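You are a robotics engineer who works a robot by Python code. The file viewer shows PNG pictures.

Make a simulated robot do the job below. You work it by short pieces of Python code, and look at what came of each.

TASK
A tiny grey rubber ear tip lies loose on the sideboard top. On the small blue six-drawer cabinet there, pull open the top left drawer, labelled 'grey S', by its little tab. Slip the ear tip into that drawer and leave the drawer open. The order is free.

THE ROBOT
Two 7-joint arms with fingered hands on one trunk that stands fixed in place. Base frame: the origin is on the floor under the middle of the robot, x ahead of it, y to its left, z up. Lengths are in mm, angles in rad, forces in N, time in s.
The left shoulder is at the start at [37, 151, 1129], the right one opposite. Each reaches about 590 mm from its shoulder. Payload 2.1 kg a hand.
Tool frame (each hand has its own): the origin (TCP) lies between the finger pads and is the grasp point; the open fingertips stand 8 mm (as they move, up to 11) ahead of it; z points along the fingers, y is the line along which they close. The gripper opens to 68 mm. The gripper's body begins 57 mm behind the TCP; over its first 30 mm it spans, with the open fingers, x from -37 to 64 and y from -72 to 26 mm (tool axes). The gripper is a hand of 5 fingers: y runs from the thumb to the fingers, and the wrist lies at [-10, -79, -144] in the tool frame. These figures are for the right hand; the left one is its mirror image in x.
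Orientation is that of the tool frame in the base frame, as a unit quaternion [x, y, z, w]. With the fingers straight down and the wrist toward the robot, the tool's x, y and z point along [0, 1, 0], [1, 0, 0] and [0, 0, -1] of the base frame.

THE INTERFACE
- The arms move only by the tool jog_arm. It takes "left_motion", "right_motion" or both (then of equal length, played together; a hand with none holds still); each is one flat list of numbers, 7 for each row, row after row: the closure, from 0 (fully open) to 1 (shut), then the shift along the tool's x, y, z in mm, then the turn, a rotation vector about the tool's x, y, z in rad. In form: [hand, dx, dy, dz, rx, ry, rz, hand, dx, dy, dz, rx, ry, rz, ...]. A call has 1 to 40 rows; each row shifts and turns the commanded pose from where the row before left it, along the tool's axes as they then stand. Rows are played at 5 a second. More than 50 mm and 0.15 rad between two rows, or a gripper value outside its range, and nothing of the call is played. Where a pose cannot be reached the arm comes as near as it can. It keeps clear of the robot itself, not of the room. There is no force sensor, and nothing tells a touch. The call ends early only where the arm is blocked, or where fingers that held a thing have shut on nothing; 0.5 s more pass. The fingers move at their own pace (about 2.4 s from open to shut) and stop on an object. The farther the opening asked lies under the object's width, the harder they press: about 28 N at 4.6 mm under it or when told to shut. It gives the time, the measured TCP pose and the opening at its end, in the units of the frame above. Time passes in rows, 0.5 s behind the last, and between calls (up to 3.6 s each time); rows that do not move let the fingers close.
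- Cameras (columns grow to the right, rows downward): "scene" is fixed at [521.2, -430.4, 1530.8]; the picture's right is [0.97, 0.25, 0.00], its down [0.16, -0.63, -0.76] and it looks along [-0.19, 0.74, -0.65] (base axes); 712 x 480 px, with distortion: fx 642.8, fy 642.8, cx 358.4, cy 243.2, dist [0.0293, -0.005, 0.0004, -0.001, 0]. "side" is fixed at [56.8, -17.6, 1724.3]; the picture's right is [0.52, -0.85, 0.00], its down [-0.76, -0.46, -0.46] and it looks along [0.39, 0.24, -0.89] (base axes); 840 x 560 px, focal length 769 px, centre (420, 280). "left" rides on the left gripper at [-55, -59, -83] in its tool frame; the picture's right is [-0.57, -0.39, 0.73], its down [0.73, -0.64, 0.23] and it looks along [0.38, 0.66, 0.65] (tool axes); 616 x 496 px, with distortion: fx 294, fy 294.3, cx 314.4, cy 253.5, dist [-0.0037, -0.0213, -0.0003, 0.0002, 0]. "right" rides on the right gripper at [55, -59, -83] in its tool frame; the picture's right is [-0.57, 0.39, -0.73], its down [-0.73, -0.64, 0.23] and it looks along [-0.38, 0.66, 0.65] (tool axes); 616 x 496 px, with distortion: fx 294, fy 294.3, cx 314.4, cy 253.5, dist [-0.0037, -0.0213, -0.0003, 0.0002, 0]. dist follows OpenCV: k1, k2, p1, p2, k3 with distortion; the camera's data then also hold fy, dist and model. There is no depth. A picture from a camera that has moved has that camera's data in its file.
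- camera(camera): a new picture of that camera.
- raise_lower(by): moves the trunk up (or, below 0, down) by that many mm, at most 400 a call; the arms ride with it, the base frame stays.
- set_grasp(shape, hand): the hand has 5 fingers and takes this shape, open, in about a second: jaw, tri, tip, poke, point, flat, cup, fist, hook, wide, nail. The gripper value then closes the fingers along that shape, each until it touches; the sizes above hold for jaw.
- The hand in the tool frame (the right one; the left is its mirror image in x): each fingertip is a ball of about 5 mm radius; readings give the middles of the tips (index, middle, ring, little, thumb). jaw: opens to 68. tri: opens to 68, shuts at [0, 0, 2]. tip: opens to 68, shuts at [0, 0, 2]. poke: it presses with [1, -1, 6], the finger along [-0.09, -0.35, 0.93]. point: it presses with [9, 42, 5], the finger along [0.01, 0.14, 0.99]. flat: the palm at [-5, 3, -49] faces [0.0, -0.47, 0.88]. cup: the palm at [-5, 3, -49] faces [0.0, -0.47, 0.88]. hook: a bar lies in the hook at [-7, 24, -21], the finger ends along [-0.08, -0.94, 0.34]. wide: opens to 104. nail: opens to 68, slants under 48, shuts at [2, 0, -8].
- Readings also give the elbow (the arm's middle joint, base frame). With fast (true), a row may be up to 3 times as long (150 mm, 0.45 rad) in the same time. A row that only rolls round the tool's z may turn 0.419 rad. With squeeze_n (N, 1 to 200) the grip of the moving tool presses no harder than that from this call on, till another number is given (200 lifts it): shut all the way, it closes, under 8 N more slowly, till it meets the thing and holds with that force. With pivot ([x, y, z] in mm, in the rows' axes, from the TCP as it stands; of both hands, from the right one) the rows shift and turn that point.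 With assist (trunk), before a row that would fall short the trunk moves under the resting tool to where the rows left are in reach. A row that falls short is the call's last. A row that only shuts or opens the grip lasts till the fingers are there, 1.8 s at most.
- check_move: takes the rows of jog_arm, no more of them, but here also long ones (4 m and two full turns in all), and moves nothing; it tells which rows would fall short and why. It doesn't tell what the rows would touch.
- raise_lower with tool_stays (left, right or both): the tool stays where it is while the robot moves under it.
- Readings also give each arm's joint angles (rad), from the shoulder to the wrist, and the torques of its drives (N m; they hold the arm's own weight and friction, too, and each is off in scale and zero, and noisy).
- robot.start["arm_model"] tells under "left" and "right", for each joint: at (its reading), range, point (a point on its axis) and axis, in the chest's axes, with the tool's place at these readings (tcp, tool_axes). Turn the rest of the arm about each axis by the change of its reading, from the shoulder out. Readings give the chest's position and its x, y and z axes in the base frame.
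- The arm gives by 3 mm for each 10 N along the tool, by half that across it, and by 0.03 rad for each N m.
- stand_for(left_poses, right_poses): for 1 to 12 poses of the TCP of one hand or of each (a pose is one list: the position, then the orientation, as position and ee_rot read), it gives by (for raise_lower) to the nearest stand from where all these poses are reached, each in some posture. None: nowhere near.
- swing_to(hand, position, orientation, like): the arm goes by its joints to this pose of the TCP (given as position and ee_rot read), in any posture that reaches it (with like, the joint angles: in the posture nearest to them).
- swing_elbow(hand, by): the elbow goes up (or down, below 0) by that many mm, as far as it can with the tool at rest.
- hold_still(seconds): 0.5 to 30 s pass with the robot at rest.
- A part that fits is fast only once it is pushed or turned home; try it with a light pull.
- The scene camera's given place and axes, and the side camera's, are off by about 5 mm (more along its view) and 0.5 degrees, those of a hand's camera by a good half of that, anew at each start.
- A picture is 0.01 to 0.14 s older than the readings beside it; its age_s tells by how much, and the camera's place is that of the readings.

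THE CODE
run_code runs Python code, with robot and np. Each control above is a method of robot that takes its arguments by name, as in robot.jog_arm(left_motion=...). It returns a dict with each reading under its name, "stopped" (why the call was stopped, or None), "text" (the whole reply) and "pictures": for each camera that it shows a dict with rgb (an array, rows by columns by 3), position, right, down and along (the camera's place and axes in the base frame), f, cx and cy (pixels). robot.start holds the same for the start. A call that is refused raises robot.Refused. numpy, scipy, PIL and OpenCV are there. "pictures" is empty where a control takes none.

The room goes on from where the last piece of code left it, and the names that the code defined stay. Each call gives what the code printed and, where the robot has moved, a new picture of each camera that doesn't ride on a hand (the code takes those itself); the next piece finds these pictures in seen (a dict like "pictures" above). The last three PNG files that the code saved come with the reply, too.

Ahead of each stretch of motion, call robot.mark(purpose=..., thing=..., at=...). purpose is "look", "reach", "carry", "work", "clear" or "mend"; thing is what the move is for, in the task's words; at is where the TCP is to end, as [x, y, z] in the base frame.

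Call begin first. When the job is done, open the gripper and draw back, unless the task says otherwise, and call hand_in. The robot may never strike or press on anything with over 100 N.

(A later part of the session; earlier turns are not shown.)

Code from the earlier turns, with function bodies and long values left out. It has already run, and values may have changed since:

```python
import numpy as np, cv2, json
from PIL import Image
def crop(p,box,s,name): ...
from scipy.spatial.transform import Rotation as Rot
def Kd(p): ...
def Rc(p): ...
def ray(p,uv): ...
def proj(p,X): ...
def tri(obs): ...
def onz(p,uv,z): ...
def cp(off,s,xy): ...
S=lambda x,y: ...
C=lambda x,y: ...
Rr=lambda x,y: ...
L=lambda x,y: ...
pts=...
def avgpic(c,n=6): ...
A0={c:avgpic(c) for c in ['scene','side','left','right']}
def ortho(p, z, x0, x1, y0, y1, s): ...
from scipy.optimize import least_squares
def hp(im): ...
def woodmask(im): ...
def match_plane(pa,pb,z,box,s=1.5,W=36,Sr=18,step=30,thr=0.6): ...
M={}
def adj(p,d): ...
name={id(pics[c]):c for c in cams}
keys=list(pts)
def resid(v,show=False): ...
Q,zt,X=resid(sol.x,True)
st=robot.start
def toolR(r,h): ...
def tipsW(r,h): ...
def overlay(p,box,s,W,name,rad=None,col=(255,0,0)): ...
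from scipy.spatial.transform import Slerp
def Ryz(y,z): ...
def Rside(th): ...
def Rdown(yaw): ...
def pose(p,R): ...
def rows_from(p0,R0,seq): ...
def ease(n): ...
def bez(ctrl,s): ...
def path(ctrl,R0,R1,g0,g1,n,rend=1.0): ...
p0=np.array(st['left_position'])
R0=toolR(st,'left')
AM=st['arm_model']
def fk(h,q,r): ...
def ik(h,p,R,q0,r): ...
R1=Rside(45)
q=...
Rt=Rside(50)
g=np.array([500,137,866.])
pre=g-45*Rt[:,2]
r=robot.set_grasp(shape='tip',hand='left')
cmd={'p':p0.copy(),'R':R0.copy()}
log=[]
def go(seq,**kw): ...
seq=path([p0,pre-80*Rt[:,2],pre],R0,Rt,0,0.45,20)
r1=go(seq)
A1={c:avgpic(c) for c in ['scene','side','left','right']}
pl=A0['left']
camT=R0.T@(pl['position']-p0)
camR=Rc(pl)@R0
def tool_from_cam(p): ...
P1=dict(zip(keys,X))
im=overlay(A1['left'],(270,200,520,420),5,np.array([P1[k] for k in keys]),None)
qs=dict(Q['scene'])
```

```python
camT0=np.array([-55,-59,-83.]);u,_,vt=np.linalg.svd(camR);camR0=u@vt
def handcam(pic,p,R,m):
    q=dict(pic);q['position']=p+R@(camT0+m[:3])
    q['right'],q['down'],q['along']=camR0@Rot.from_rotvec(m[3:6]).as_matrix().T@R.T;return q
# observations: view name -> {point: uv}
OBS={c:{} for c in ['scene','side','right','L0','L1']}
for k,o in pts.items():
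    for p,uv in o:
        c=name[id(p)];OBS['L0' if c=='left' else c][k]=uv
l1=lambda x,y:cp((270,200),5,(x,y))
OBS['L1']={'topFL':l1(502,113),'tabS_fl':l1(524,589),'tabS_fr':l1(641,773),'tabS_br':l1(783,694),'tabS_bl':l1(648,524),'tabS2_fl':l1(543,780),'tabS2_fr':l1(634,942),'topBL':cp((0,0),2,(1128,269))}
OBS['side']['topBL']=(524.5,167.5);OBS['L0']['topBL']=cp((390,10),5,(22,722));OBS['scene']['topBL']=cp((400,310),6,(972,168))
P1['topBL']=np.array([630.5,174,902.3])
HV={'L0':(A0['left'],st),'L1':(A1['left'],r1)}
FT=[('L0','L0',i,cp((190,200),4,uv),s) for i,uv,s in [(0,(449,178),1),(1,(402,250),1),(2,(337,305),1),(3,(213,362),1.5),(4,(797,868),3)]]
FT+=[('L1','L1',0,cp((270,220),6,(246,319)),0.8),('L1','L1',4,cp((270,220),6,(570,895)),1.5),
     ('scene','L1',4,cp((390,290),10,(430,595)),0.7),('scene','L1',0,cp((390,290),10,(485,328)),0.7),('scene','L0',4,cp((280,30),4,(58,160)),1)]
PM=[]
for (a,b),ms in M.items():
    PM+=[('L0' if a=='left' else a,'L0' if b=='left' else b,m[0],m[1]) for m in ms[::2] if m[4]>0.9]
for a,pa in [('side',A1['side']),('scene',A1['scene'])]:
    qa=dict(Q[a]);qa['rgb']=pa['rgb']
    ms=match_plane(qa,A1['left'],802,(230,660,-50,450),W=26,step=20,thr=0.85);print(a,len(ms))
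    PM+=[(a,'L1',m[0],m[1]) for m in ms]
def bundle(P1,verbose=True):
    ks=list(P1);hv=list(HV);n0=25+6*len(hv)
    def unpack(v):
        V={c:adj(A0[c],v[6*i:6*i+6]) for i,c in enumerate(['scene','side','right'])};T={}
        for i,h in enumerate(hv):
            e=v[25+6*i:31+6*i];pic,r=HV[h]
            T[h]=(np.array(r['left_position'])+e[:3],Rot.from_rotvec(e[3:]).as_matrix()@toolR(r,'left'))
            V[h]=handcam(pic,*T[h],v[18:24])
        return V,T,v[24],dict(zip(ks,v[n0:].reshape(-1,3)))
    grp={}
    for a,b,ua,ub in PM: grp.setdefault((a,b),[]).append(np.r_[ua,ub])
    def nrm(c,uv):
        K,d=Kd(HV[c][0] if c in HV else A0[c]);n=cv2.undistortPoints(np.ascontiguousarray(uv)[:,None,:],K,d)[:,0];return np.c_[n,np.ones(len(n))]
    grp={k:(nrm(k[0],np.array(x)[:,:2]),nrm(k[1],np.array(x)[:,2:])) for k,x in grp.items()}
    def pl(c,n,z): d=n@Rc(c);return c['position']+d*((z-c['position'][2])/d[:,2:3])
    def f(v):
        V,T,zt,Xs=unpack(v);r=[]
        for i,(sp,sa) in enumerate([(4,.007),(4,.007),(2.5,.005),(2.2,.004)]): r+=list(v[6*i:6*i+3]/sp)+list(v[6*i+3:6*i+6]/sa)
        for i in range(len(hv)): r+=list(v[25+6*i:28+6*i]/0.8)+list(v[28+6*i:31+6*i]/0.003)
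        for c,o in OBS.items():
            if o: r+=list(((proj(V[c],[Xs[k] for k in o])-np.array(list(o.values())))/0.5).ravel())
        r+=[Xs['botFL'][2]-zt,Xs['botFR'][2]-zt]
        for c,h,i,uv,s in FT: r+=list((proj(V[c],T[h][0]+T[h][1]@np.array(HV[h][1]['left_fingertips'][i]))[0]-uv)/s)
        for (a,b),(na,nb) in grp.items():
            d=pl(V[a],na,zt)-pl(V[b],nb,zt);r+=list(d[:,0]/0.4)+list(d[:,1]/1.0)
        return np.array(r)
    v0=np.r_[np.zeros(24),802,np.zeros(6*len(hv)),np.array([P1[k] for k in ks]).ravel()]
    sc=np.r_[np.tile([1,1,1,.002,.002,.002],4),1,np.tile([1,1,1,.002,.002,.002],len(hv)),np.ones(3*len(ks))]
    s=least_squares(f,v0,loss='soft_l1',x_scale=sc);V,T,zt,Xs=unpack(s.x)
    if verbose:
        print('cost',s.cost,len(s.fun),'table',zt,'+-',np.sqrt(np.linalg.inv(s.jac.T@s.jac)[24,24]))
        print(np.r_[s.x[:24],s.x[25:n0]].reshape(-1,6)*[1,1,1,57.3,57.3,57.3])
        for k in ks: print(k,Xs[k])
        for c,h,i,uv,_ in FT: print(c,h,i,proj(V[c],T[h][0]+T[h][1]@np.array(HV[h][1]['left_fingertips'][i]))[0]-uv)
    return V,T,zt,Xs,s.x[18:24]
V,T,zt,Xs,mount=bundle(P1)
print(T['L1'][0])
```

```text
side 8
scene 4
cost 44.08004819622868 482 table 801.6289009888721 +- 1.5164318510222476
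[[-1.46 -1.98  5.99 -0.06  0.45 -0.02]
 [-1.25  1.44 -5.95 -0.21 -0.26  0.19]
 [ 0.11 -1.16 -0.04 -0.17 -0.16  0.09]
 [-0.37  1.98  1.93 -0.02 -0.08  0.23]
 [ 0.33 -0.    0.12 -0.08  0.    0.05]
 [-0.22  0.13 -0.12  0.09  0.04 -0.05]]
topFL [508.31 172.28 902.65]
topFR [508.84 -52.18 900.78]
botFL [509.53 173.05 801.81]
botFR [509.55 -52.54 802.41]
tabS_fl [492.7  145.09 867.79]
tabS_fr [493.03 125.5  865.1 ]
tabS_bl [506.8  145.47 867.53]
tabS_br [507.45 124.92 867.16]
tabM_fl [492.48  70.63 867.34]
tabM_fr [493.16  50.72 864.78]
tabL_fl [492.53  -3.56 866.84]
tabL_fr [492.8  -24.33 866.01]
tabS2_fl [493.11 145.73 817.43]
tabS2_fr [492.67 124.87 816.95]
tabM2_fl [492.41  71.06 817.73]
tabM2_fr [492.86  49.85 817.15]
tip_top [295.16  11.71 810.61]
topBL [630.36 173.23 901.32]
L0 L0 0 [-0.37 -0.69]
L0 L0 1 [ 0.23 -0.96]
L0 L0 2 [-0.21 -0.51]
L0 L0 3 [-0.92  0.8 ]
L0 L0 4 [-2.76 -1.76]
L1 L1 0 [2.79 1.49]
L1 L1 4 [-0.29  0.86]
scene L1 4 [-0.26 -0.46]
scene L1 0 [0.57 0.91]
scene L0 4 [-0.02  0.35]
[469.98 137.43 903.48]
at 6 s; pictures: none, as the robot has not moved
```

```python
g=np.array([499.2,135.8,867.7])
cmd['p']=np.array(r1['left_position'])
robot.mark(purpose="reach",thing="tab of the top left drawer 'grey S'",at=[float(a) for a in g])
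r2=go(path([cmd['p'],g],Rt,Rt,0.45,0.55,7))
A2={c:avgpic(c,4) for c in ['scene','left']}
def show(A,r,W=None,boxL=(230,220,450,420),boxS=(410,310,490,390)):
    hc=handcam(A['left'],np.array(r['left_position']),toolR(r,'left'),mount)
    Wt=tipsW(r,'left')[[0,4]];print('tips',Wt)
    overlay(hc,boxL,5,Wt if W is None else np.vstack([Wt,W]),'a.png')
    qs=dict(V['scene']);qs['rgb']=A['scene']['rgb']
    overlay(qs,boxS,10,Wt if W is None else np.vstack([Wt,W]),'b.png')
    return hc,qs
hc,qs=show(A2,r2,[Xs[k] for k in Xs if k.startswith('tabS')])
print(A2['left']['position']-Rt@camT0)
```

```text
rows 7 max 10.3 0.0
stopped None
time_s: 8.0
left_position: [500.5, 133.9, 864.1]
left_ee_rot: [0.0, 0.939, 0.0, 0.343]
left_opening: 31.3
left_shape: tip
left_fingertips: [[-0.5, 19.9, 2.2], [5.9, -2.8, -31.0], [15.8, -4.7, -36.9], [23.4, -5.7, -41.2], [0.0, -20.6, 2.2]]
left_joint angles: [1.155, 0.169, -1.391, 0.862, 0.206, -1.417, 2.714]
left_joint torques: [9.33, -0.15, 2.2, 0.69, -0.23, -0.09, 0.0]
left_elbow: [232.7, 164.2, 1030.8]
left joints allow a turn about the tool's z of: [2.618, -0.524]
trunk travel left (down, up): [-369.0, 534.0]
chest position: [22.6, 1.0, 1129.3]
chest axes: [[0.9967, 0.0, -0.0806], [0.0, 1.0, 0.0], [0.0806, 0.0, 0.9967]]
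err [ 1.3 -1.9 -3.6] [ 0.   -0.13  0.  ]
tips [[502.3  153.8  862.74]
 [501.92 113.3  862.42]]
[499.42 135.   863.86]
at 8 s; pictures: scene, side, a.png, b.png
```

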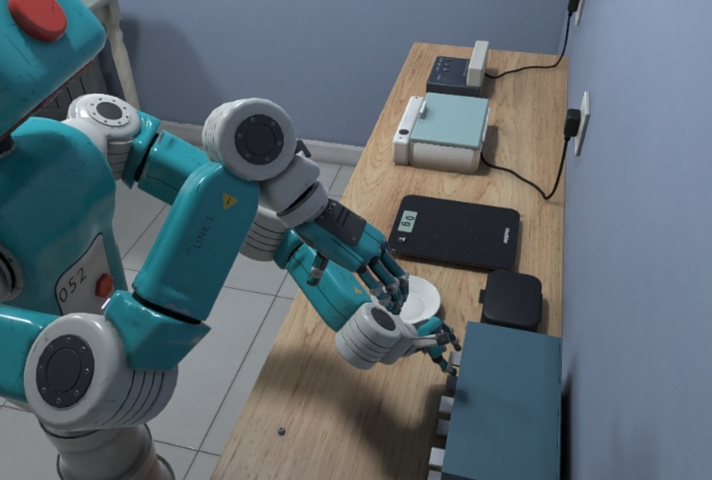

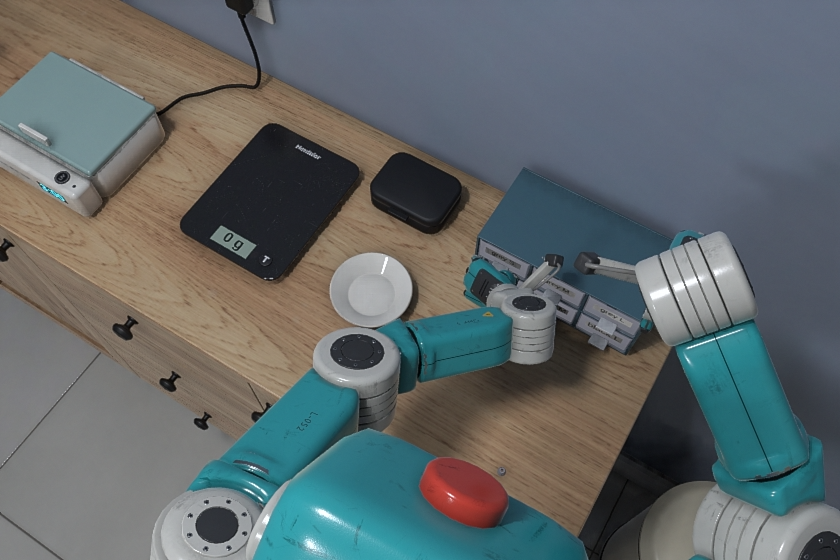

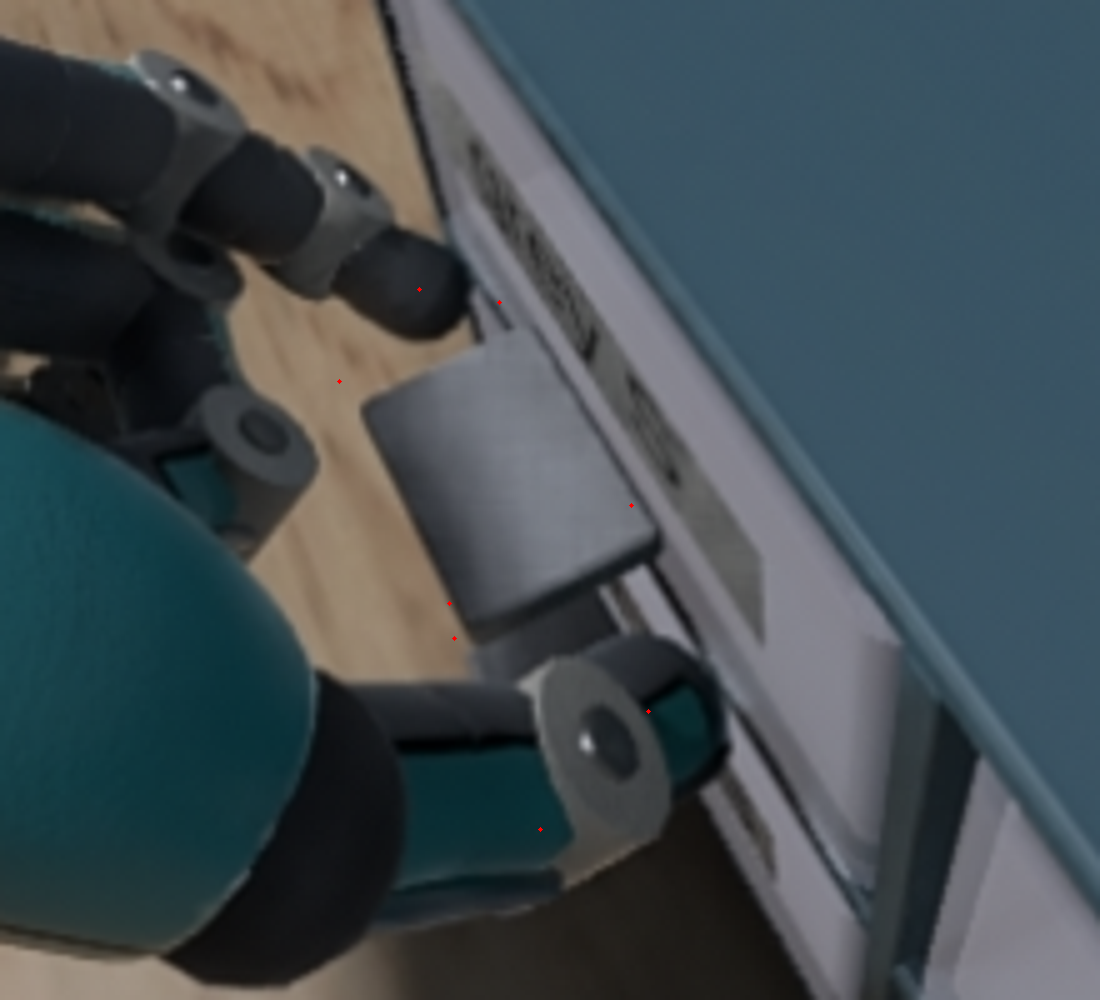

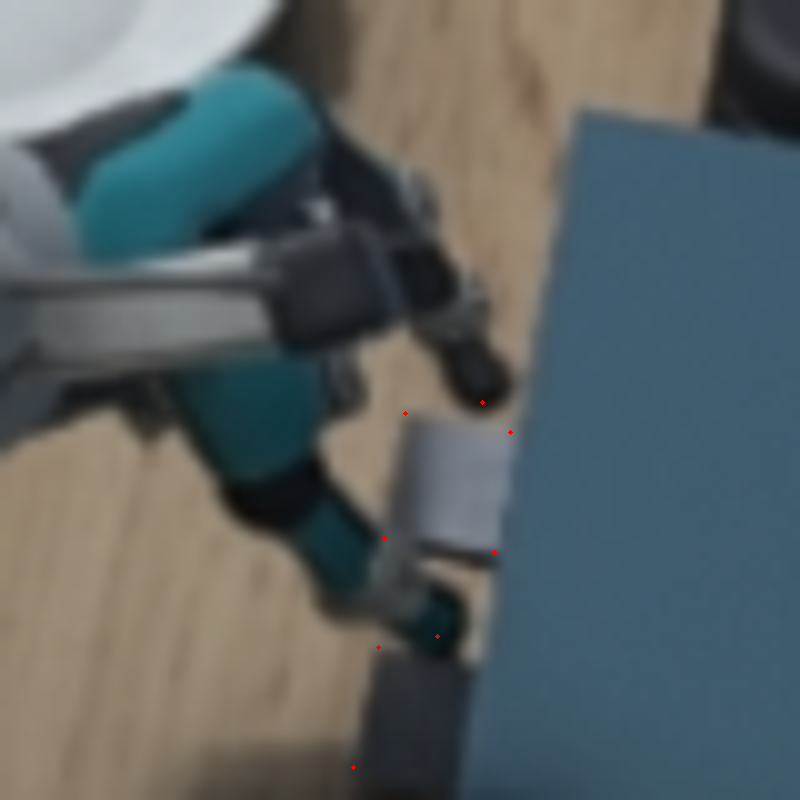

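```python
crop(A2['left'],(0,0,616,496),2,'a.png')
crop(A2['left'],(270,110,370,210),8,'b.png')
crop(A2['left'],(290,270,390,370),10,'c.png')
for i in range(3): print(robot.camera(camera='left')['pictures']['left']['position']-Rt@camT0)
```

```text
[499.42 135.   863.86]
[499.42 135.   863.86]
[499.42 135.   863.86]
at 8 s; pictures: a.png, b.png, c.png
```

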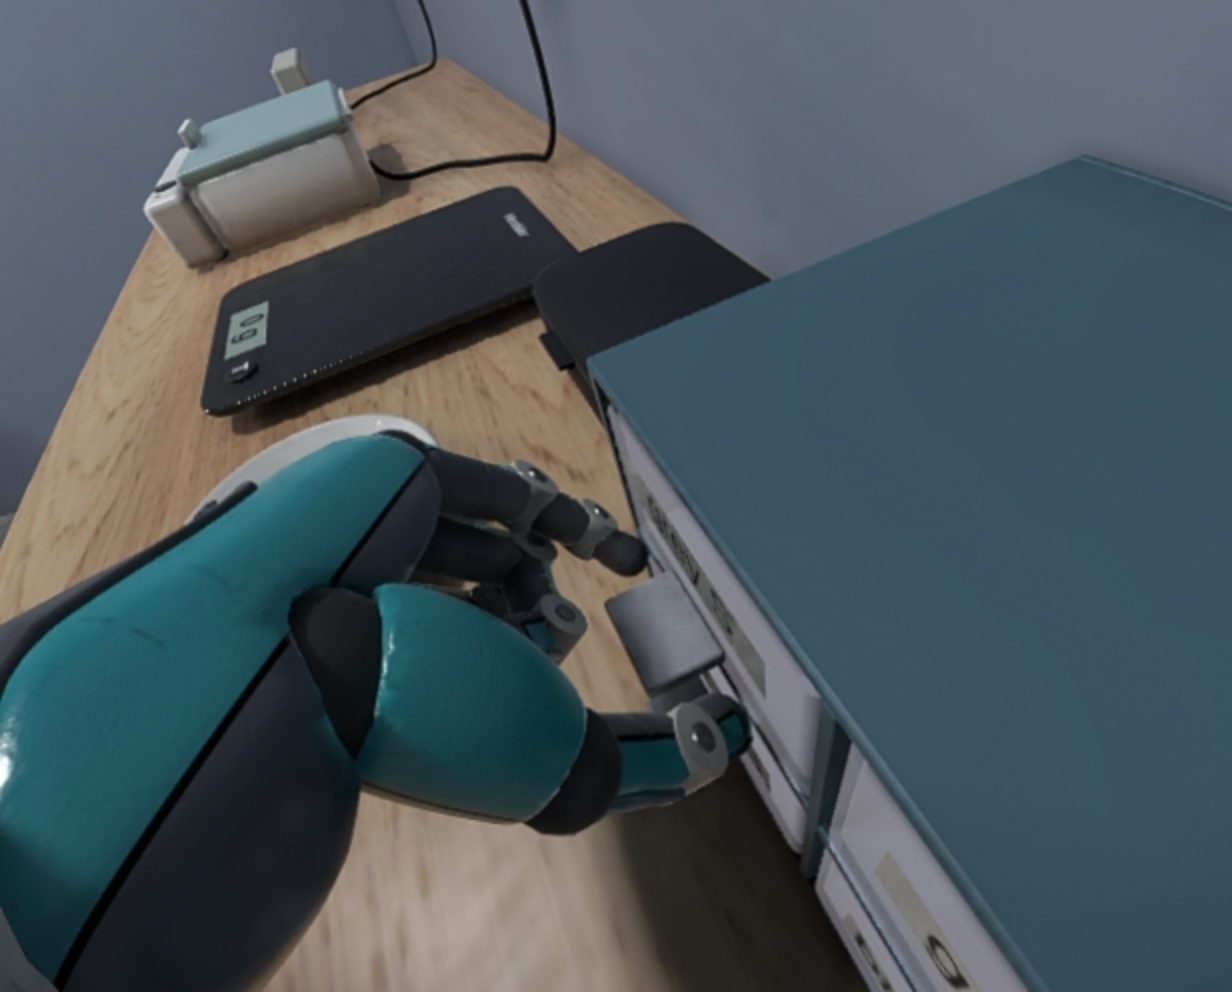

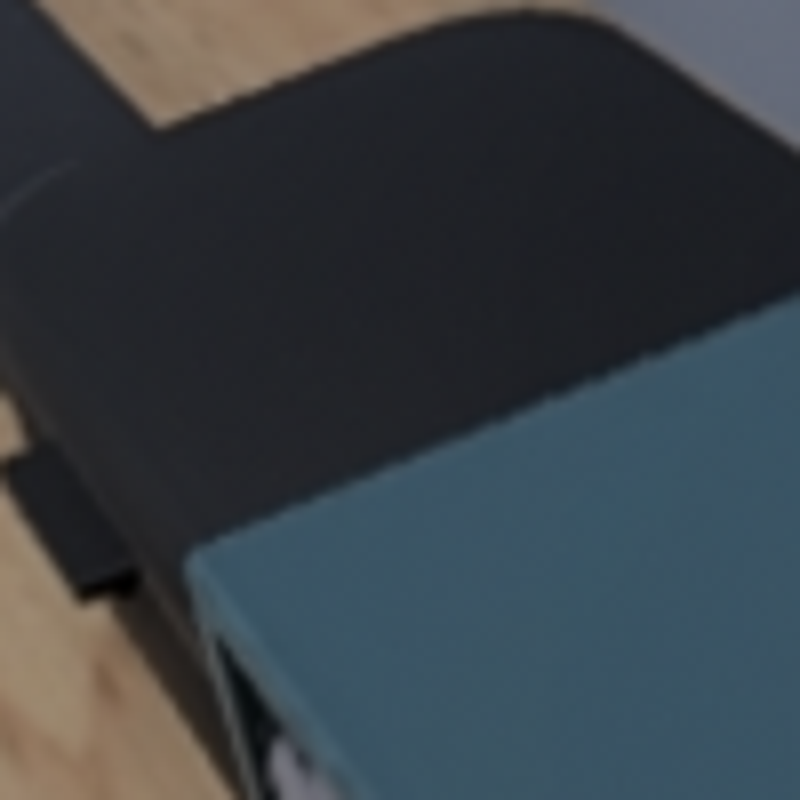

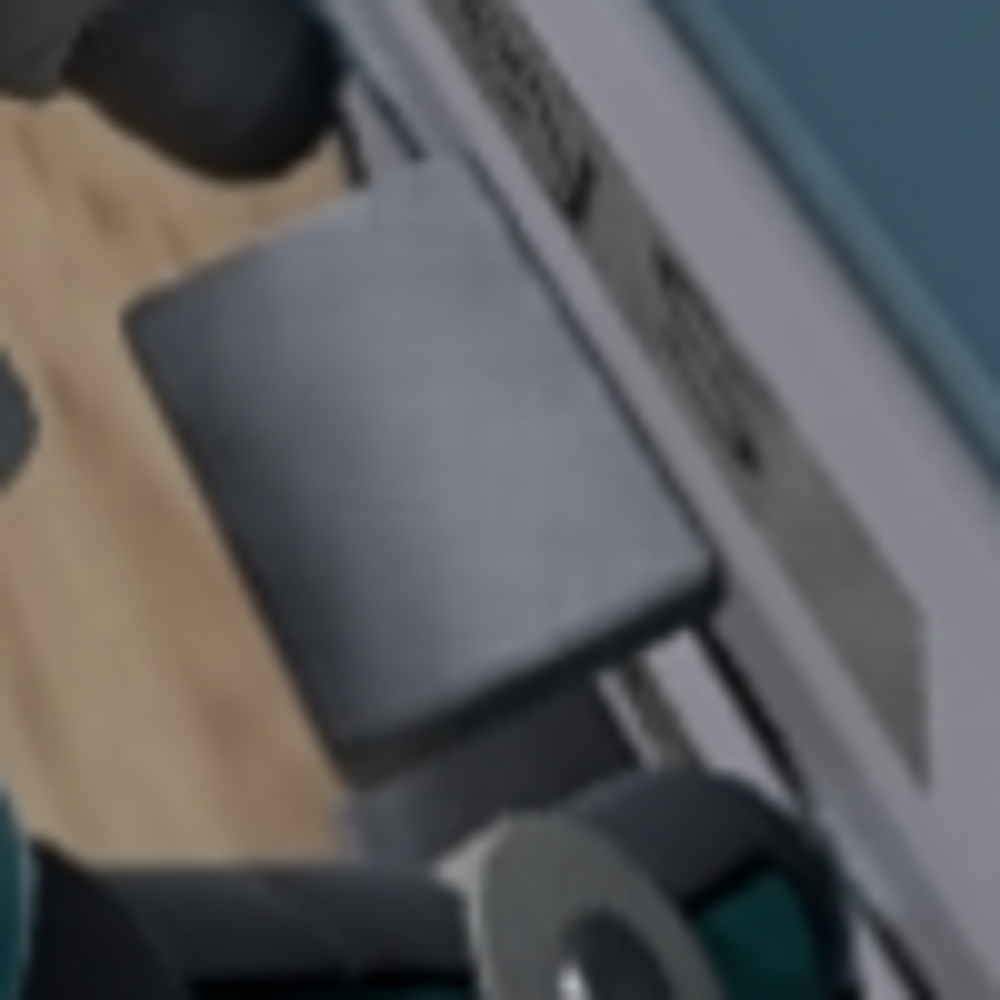

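```python
def fuse(r,pic,extra=None):
    q=dict(r);ps=[np.array(r['left_position']),pic['position']-toolR(r,'left')@camT0]
    if extra is not None: ps.append(np.array(extra))
    q['left_position']=np.mean(ps,0);return q
l2=lambda x,y:cp((290,270),10,(x,y))
OBS['L2']={'topFL':cp((270,110),8,(186,552)),'topBL':cp((0,0),2,(1084,154)),'tabS_fl':l2(120,310),'tabS_bl':l2(457,147),'tabS_br':l2(716,562),'tabS_fr':l2(350,780),'tabS2_fl':l2(335,812)}
HV={'L0':(A0['left'],fuse(st,A0['left'])),'L1':(A1['left'],fuse(r1,A1['left'])),'L2':(A2['left'],fuse(r2,A2['left']))}
FT+=[('L2','L2',0,cp((230,220),5,(418,287)),1.5),('L2','L2',4,cp((230,220),5,(642,710)),2),('scene','L2',0,cp((410,310),10,(480,380)),0.7),('scene','L2',4,cp((410,310),10,(434,622)),0.7)]
V,T,zt,Xs,mount=bundle(Xs)
for h in T: print(h,T[h][0],T[h][0]+np.array(HV[h][1]['left_fingertips'])[[0,4]]@T[h][1].T)
```

```text
cost 51.50733329099922 510 table 800.6558169599168 +- 1.436042854807601
[[-0.79 -3.59  6.5  -0.06  0.51 -0.06]
 [-1.31  1.57 -4.11 -0.25 -0.21  0.13]
 [ 0.32 -1.7   0.13 -0.18 -0.12  0.04]
 [-0.42  1.81  1.66  0.05 -0.09  0.31]
 [-0.02 -0.12 -0.2  -0.11  0.03  0.08]
 [ 0.05 -0.22 -0.59  0.1   0.09  0.04]
 [ 0.02  0.68  1.03  0.02 -0.03 -0.24]]
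topFL [508.99 172.08 901.5 ]
topFR [509.15 -53.09 900.05]
botFL [509.91 172.64 800.81]
botFR [509.76 -53.51 801.43]
tabS_fl [493.06 144.58 866.99]
tabS_fr [493.29 124.75 863.87]
tabS_bl [507.93 145.43 865.64]
tabS_br [508.12 124.51 865.69]
tabM_fl [492.82  70.03 866.47]
tabM_fr [493.48  50.06 863.92]
tabL_fl [492.81  -4.35 866.02]
tabL_fr [493.05 -25.18 865.21]
tabS2_fl [493.35 145.22 816.68]
tabS2_fr [493.02 124.34 815.95]
tabM2_fl [492.69  70.43 816.77]
tabM2_fr [493.12  49.17 816.21]
tip_top [294.92  11.14 809.73]
topBL [630.96 172.78 900.5 ]
L0 L0 0 [-0.54 -0.54]
L0 L0 1 [ 0.09 -0.84]
L0 L0 2 [-0.3  -0.39]
L0 L0 3 [-0.93  0.92]
L0 L0 4 [-2.88 -2.34]
L1 L1 0 [2.64 1.55]
L1 L1 4 [-0.41  0.52]
scene L1 4 [-0.22 -0.47]
scene L1 0 [0.52 0.93]
scene L0 4 [0.34 0.07]
L2 L2 0 [0.09 0.49]
L2 L2 4 [ 1.03 -0.02]
scene L2 0 [-0.08  0.3 ]
scene L2 4 [-0.06 -0.68]
L0 [ 303.98  241.68 1201.95] [[ 342.59  237.43 1200.34]
 [ 265.58  241.53 1201.07]]
L1 [470.32 136.93 902.7 ] [[472.88 159.14 900.46]
 [471.98 113.24 901.17]]
L2 [500.09 135.13 865.03] [[501.98 155.03 863.68]
 [501.42 114.53 863.34]]
at 8 s; pictures: none, as the robot has not moved
```

```python
cmd['p']=np.array([500.1,135.3,864.8])
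r3=go([(1.0,cmd['p'],Rt)],squeeze_n=12)
A3={c:avgpic(c,4) for c in ['scene','left']}
hc,qs=show(A3,fuse(r3,A3['left'],cmd['p']),[Xs[k] for k in Xs if k.startswith('tabS')])
```

```text
rows 1 max 0.0 0.0
stopped None
time_s: 9.5
left_position: [500.5, 133.4, 864.1]
left_ee_rot: [0.0, 0.939, 0.0, 0.343]
left_opening: 17.4
left_shape: tip
left_fingertips: [[-0.9, 12.8, 2.6], [5.5, -2.9, -34.8], [16.9, -5.0, -40.5], [23.4, -5.8, -44.8], [0.6, -13.0, 2.7]]
left_joint angles: [1.155, 0.169, -1.391, 0.862, 0.206, -1.419, 2.716]
left_joint torques: [9.31, 0.62, 2.11, 0.47, -0.32, -0.29, 0.04]
left_elbow: [232.7, 164.2, 1030.8]
left joints allow a turn about the tool's z of: [2.618, -0.524]
trunk travel left (down, up): [-369.0, 534.0]
chest position: [22.7, 0.7, 1129.3]
chest axes: [[0.9967, 0.0, -0.0807], [0.0001, 1.0, 0.0002], [0.0807, -0.0002, 0.9967]]
err [ 0.4 -1.9 -0.7] [ 0.   -0.13  0.  ]
tips [[502.45 147.23 862.86]
 [501.36 121.43 861.81]]
at 10 s; pictures: scene, side, a.png, b.png
```

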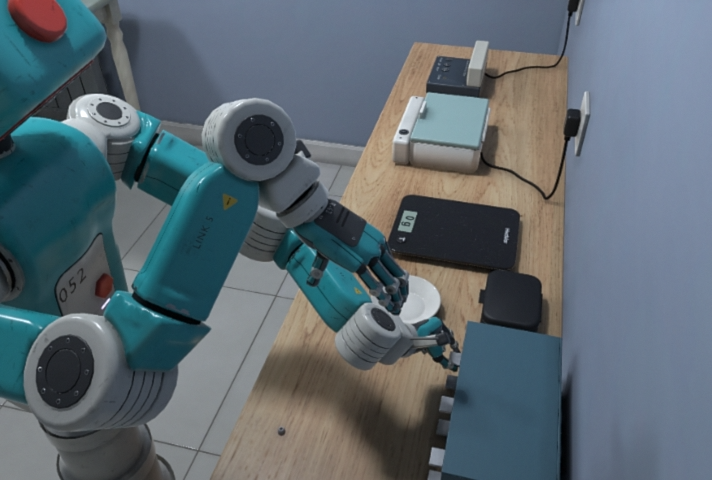

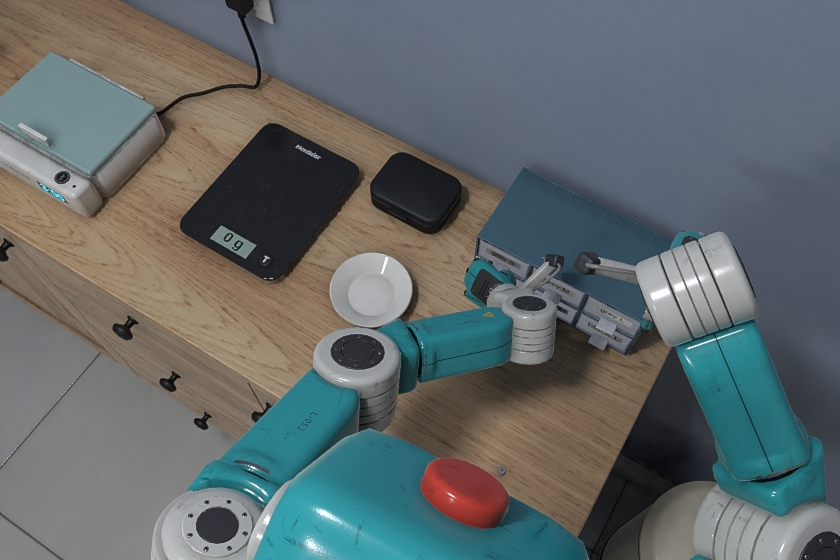

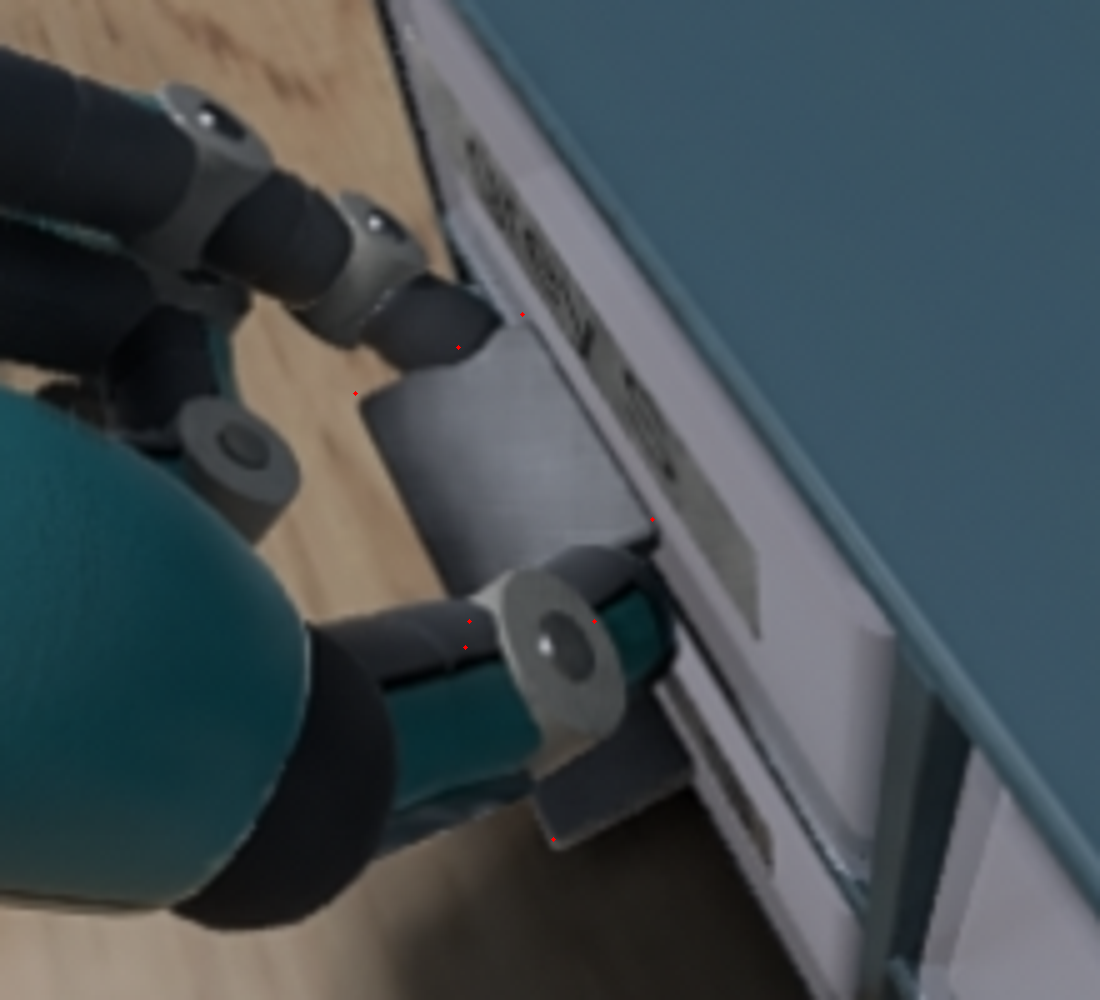

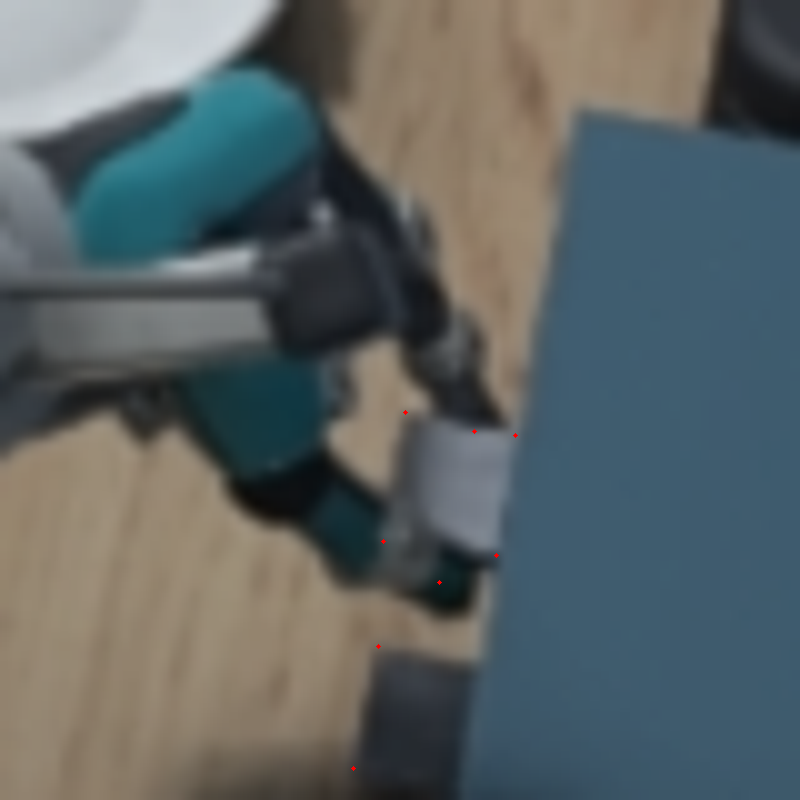

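```python
e=cmd['p']-[68,0,0]
robot.mark(purpose="work",thing="pull open the top left drawer 'grey S' by its tab",at=[float(a) for a in e])
r4=go(path([cmd['p'],e],Rt,Rt,1,1,14),squeeze_n=12)
A4={c:avgpic(c,4) for c in ['scene','left','right','side']}
crop(A4['left'],(0,0,616,496),2,'a.png');crop(A4['scene'],(360,290,520,420),6,'b.png');crop(A4['right'],(0,80,200,300),4,'c.png')
```

```text
rows 14 max 7.6 0.0
stopped None
time_s: 13.4
left_position: [432.4, 135.6, 864.9]
left_ee_rot: [0.001, 0.939, 0.001, 0.343]
left_opening: 16.9
left_shape: tip
left_fingertips: [[-0.2, 13.0, 2.2], [5.7, -2.4, -38.3], [15.6, -3.2, -43.0], [24.4, -3.9, -46.2], [0.6, -13.0, 2.7]]
left_joint angles: [0.972, 0.412, -1.312, 1.487, 0.087, -1.761, 2.789]
left_joint torques: [8.68, 0.02, 3.02, 0.61, -0.29, -0.15, -0.05]
left_elbow: [204.7, 217.6, 1002.8]
left joints allow a turn about the tool's z of: [2.793, -1.92]
trunk travel left (down, up): [-369.0, 534.0]
chest position: [22.3, 1.0, 1129.1]
chest axes: [[0.9968, 0.0, -0.0804], [0.0, 1.0, 0.0], [0.0804, 0.0, 0.9968]]
err [0.3 0.3 0.1] [ 0.15 -0.13 -0.07]
at 13 s; pictures: scene, side, a.png, b.png, c.png
```

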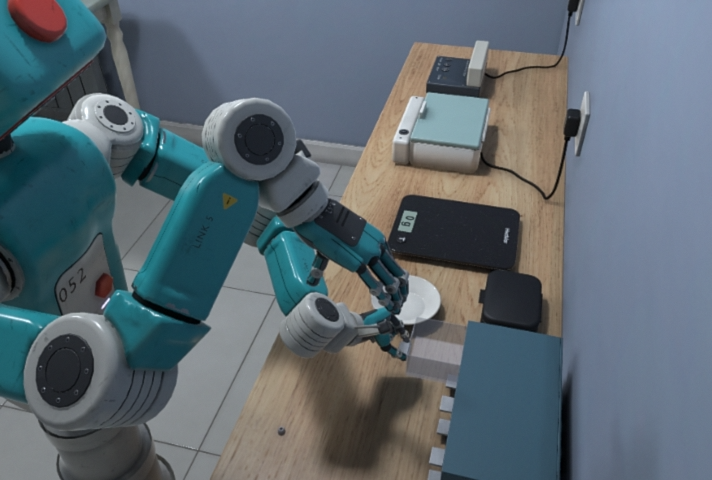

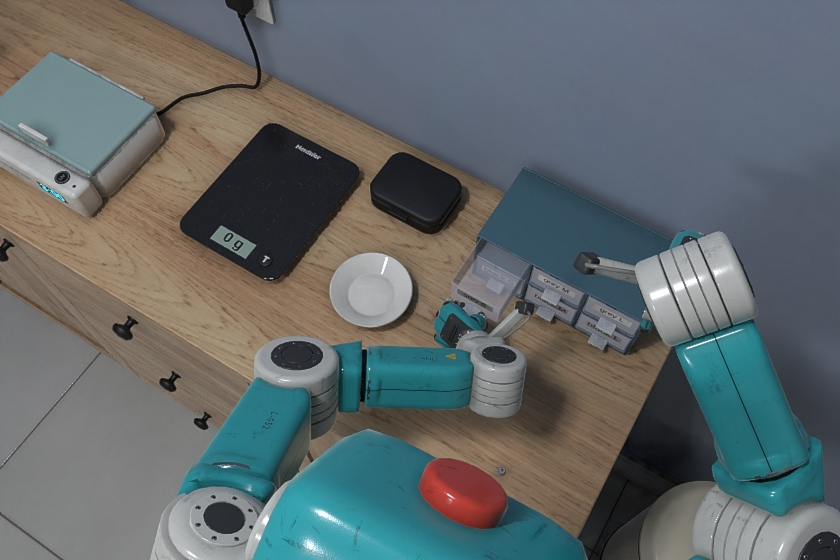

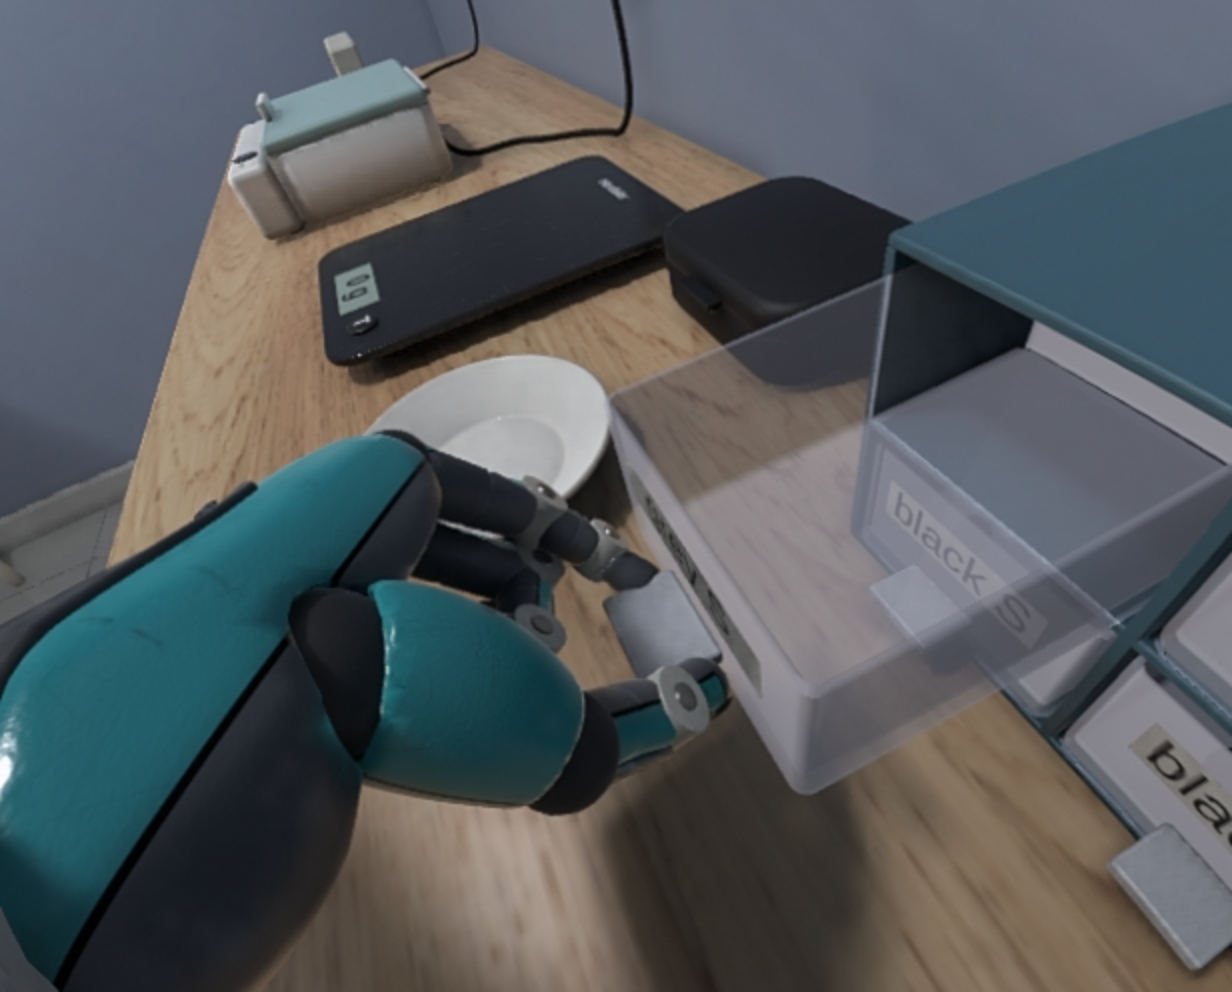

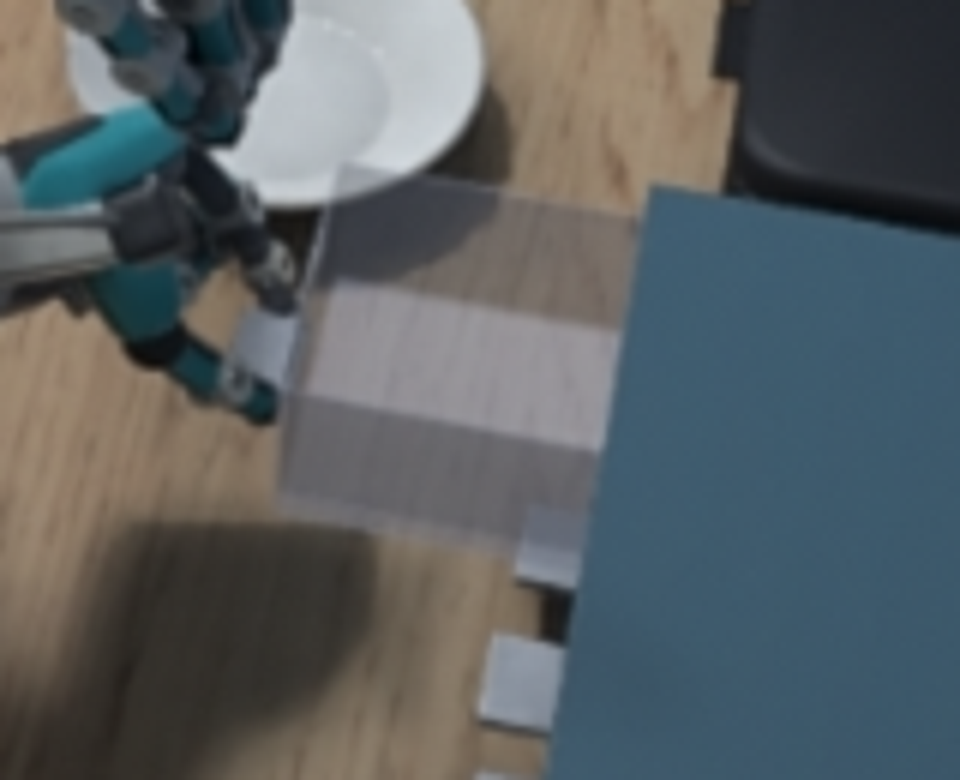

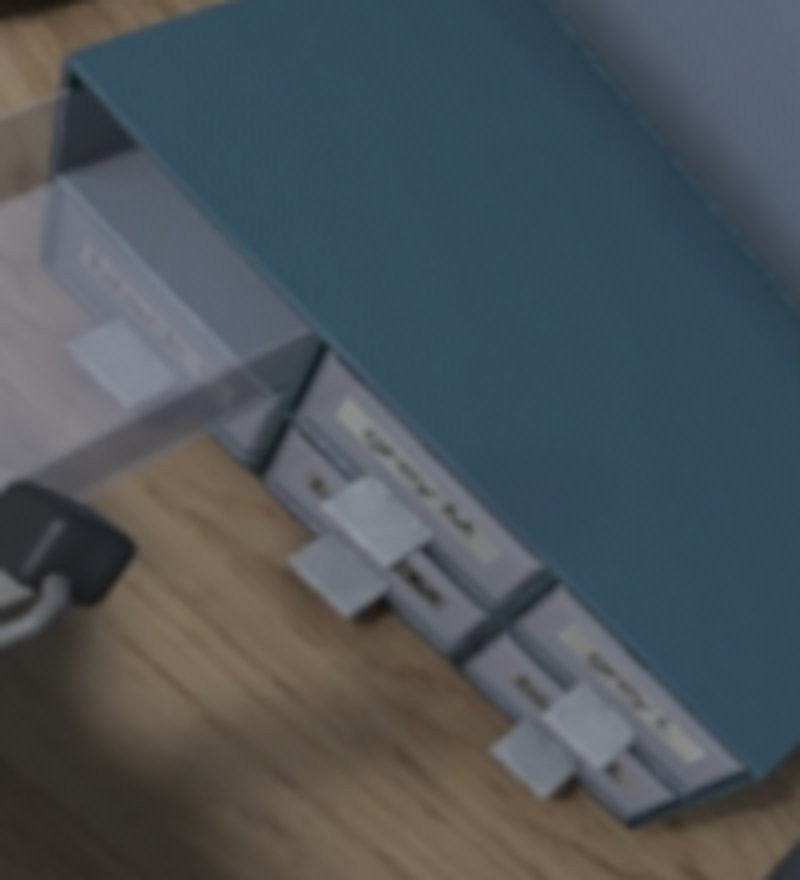

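```python
hc4=handcam(A4['left'],np.array([432.2,135.4,864.9]),toolR(r4,'left'),mount)
def onplane(p,uv,n,d):
    o,v=ray(p,uv);n=np.array(n,float);return o+v*(d-n@o)/(n@v)
c2=lambda x,y:cp((0,0),2,(x,y))
print('floor back-left',onplane(hc4,c2(1028,348),[0,1,0],167.5),onz(hc4,c2(1028,348),854))
s4=lambda x,y:cp((360,290),6,(x,y))
print('rim front-left',tri([(hc4,c2(610,397)),(V['scene'],s4(341,162))]))
print('rim front-right',onplane(hc4,c2(806,692),[0,1,0],101.5))
print('rim left at cabinet',tri([(hc4,c2(885,276)),(V['scene'],s4(643,218))]),onplane(hc4,c2(885,276),[0,1,0],168.5))
print('floor left',onplane(hc4,c2(760,468),[0,1,0],167),onplane(V['scene'],s4(480,305),[0,1,0],167))
p2,R2=T['L2']
for nm,a,b in [('iDIP',(347,178),(478,300)),('iPIP',(184,85),(423,195)),('tIP',(595,742),(392,575)),('tMCP',(280,830),(275,470)),('mDIP',(262,430),(348,385))]:
    x,e=tri([(V['L2'],cp((230,220),5,a)),(V['scene'],cp((410,310),10,b))])
    y=onplane(V['L2'],cp((230,220),5,a),R2[:,0],R2[:,0]@p2-(5 if nm!='tMCP' else 1))
    print(nm,R2.T@(x-p2),e,R2.T@(y-p2))
```

```text
floor back-left [556.84 167.5  854.82] [557.87 168.18 854.  ]
rim front-left (array([441.85, 167.97, 895.21]), [0.9, 0.9])
rim front-right [440.5  101.5  895.25]
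rim left at cabinet (array([509.6 , 172.56, 891.13]), [0.2, 0.2]) [505.68 168.5  894.43]
floor left [473.67 167.   857.49] [476.02 167.   858.39]
iDIP [-5.68 25.55 -6.84] [0.1, 0.1] [-5.   26.79 -5.84]
iPIP [ -5.29  32.85 -20.67] [0.2, 0.2] [ -5.    33.52 -20.01]
tIP [ -4.01 -25.57 -10.91] [0.3, 0.3] [ -5.   -25.93 -11.72]
tMCP [ -5.32 -29.96 -37.17] [0.4, 0.4] [ -1.   -27.54 -32.73]
mDIP [  5.89   6.83 -15.78] [0.2, 0.2] [ -5.    -4.43 -27.23]
at 13 s; pictures: none, as the robot has not moved
```

```python
e=cmd['p']-[10,0,0]
robot.mark(purpose="work",thing="pull open the top left drawer 'grey S' by its tab",at=[float(a) for a in e])
r5=go(path([cmd['p'],e],Rt,Rt,1,1,3),squeeze_n=12)
robot.mark(purpose="clear",thing="tab of the top left drawer 'grey S'",at=[float(a) for a in e])
r6=go([(0.54,e,Rt)])
A6={c:avgpic(c,3) for c in ['left']}
crop(A6['left'],(0,0,616,496),2,'c.png')
Rd=Rdown(0);above=np.array([295,11.1,838.])
if r6['left_opening']>27 and r5['stopped'] is None:
    n=19;ss=ease(n);sl=Slerp([0,1],Rot.from_matrix([Rt,Rd]))
    seq=[(0.54 if s<0.3 else 0.64,bez([e,e+[-60,0,30],above+[0,0,55],above],s),sl(s).as_matrix()) for s in ss]
    ck=robot.check_move(left_motion=rows_from(cmd['p'],cmd['R'],seq+[(0.64,above-[0,0,32],Rd)]))['text'];print(ck)
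    if ck.startswith('every'):
        robot.mark(purpose="reach",thing="grey rubber ear tip",at=[295.,11.,809.])
        r7=go(seq)
        A7={c:avgpic(c,6) for c in ['scene','left','side','right']}
        crop(A7['left'],(0,0,616,496),2,'a.png');crop(A7['scene'],(230,360,350,460),8,'b.png')
```

```text
rows 3 max 5.0 0.0
stopped None
time_s: 14.5
left_position: [421.5, 135.3, 864.7]
left_ee_rot: [0.0, 0.939, 0.0, 0.343]
left_opening: 16.9
left_shape: tip
left_fingertips: [[-0.2, 13.0, 2.2], [5.7, -2.4, -38.3], [15.6, -3.2, -43.0], [24.4, -3.9, -46.2], [0.6, -13.0, 2.7]]
left_joint angles: [0.909, 0.421, -1.258, 1.548, 0.028, -1.798, 2.765]
left_joint torques: [7.24, -0.56, 2.55, 0.85, -0.23, -0.06, 0.0]
left_elbow: [198.4, 214.7, 996.7]
left joints allow a turn about the tool's z of: [2.793, -1.92]
trunk travel left (down, up): [-369.0, 534.0]
chest position: [22.5, 0.6, 1131.6]
chest axes: [[0.9968, 0.0, -0.0797], [0.0, 1.0, -0.0003], [0.0797, 0.0003, 0.9968]]
err [-0.6  0.  -0.1] [ 0.   -0.13  0.  ]
rows 1 max 0.0 0.0
stopped None
time_s: 15.8
left_position: [421.4, 135.0, 864.9]
left_ee_rot: [0.0, 0.939, 0.0, 0.343]
left_opening: 31.9
left_shape: tip
left_fingertips: [[0.2, 21.3, 3.1], [6.1, -2.4, -32.7], [16.6, -4.8, -37.0], [24.2, -6.0, -40.2], [-0.4, -21.1, 1.5]]
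left_joint angles: [0.911, 0.421, -1.258, 1.548, 0.03, -1.798, 2.763]
left_joint torques: [7.3, 0.04, 2.77, 0.81, -0.22, -0.09, -0.03]
left_elbow: [198.4, 214.7, 996.7]
left joints allow a turn about the tool's z of: [2.793, -1.92]
trunk travel left (down, up): [-369.0, 534.0]
chest position: [22.4, 0.5, 1131.5]
chest axes: [[0.9968, 0.0, -0.0797], [0.0, 1.0, -0.0002], [0.0797, 0.0002, 0.9968]]
err [-0.7 -0.3  0.1] [ 0.   -0.13  0.  ]
every row is in reach
left fingertips at the last pose, as now bent (base frame): [[316.0, 11.0, 804.0], [292.0, 17.0, 839.0], [291.0, 27.0, 844.0], [289.0, 35.0, 848.0], [274.0, 11.0, 805.0]]
rows 19 max 19.6 0.139
stopped None
time_s: 19.9
left_position: [294.8, 11.4, 838.6]
left_ee_rot: [0.707, 0.707, -0.001, -0.002]
left_opening: 24.4
left_shape: tip
left_fingertips: [[0.4, 17.0, 2.9], [6.2, -2.4, -30.7], [16.3, -3.3, -37.4], [24.2, -6.0, -40.2], [0.7, -17.6, 2.2]]
left_joint angles: [1.075, 0.442, -1.698, 2.053, 0.298, -1.573, 1.691]
left_joint torques: [6.79, -0.82, 3.18, 0.8, -0.12, -0.03, -0.07]
left_elbow: [206.4, 221.4, 1014.9]
left joints allow a turn about the tool's z of: [1.396, -1.571]
trunk travel left (down, up): [-369.0, 534.0]
chest position: [21.7, -0.8, 1130.8]
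chest axes: [[0.9968, 0.0, -0.0797], [0.0, 1.0, -0.0001], [0.0797, 0.0001, 0.9968]]
err [-0.2  0.3  0.6] [0.08 0.24 0.  ]
at 20 s; pictures: scene, side, c.png, a.png, b.png
```

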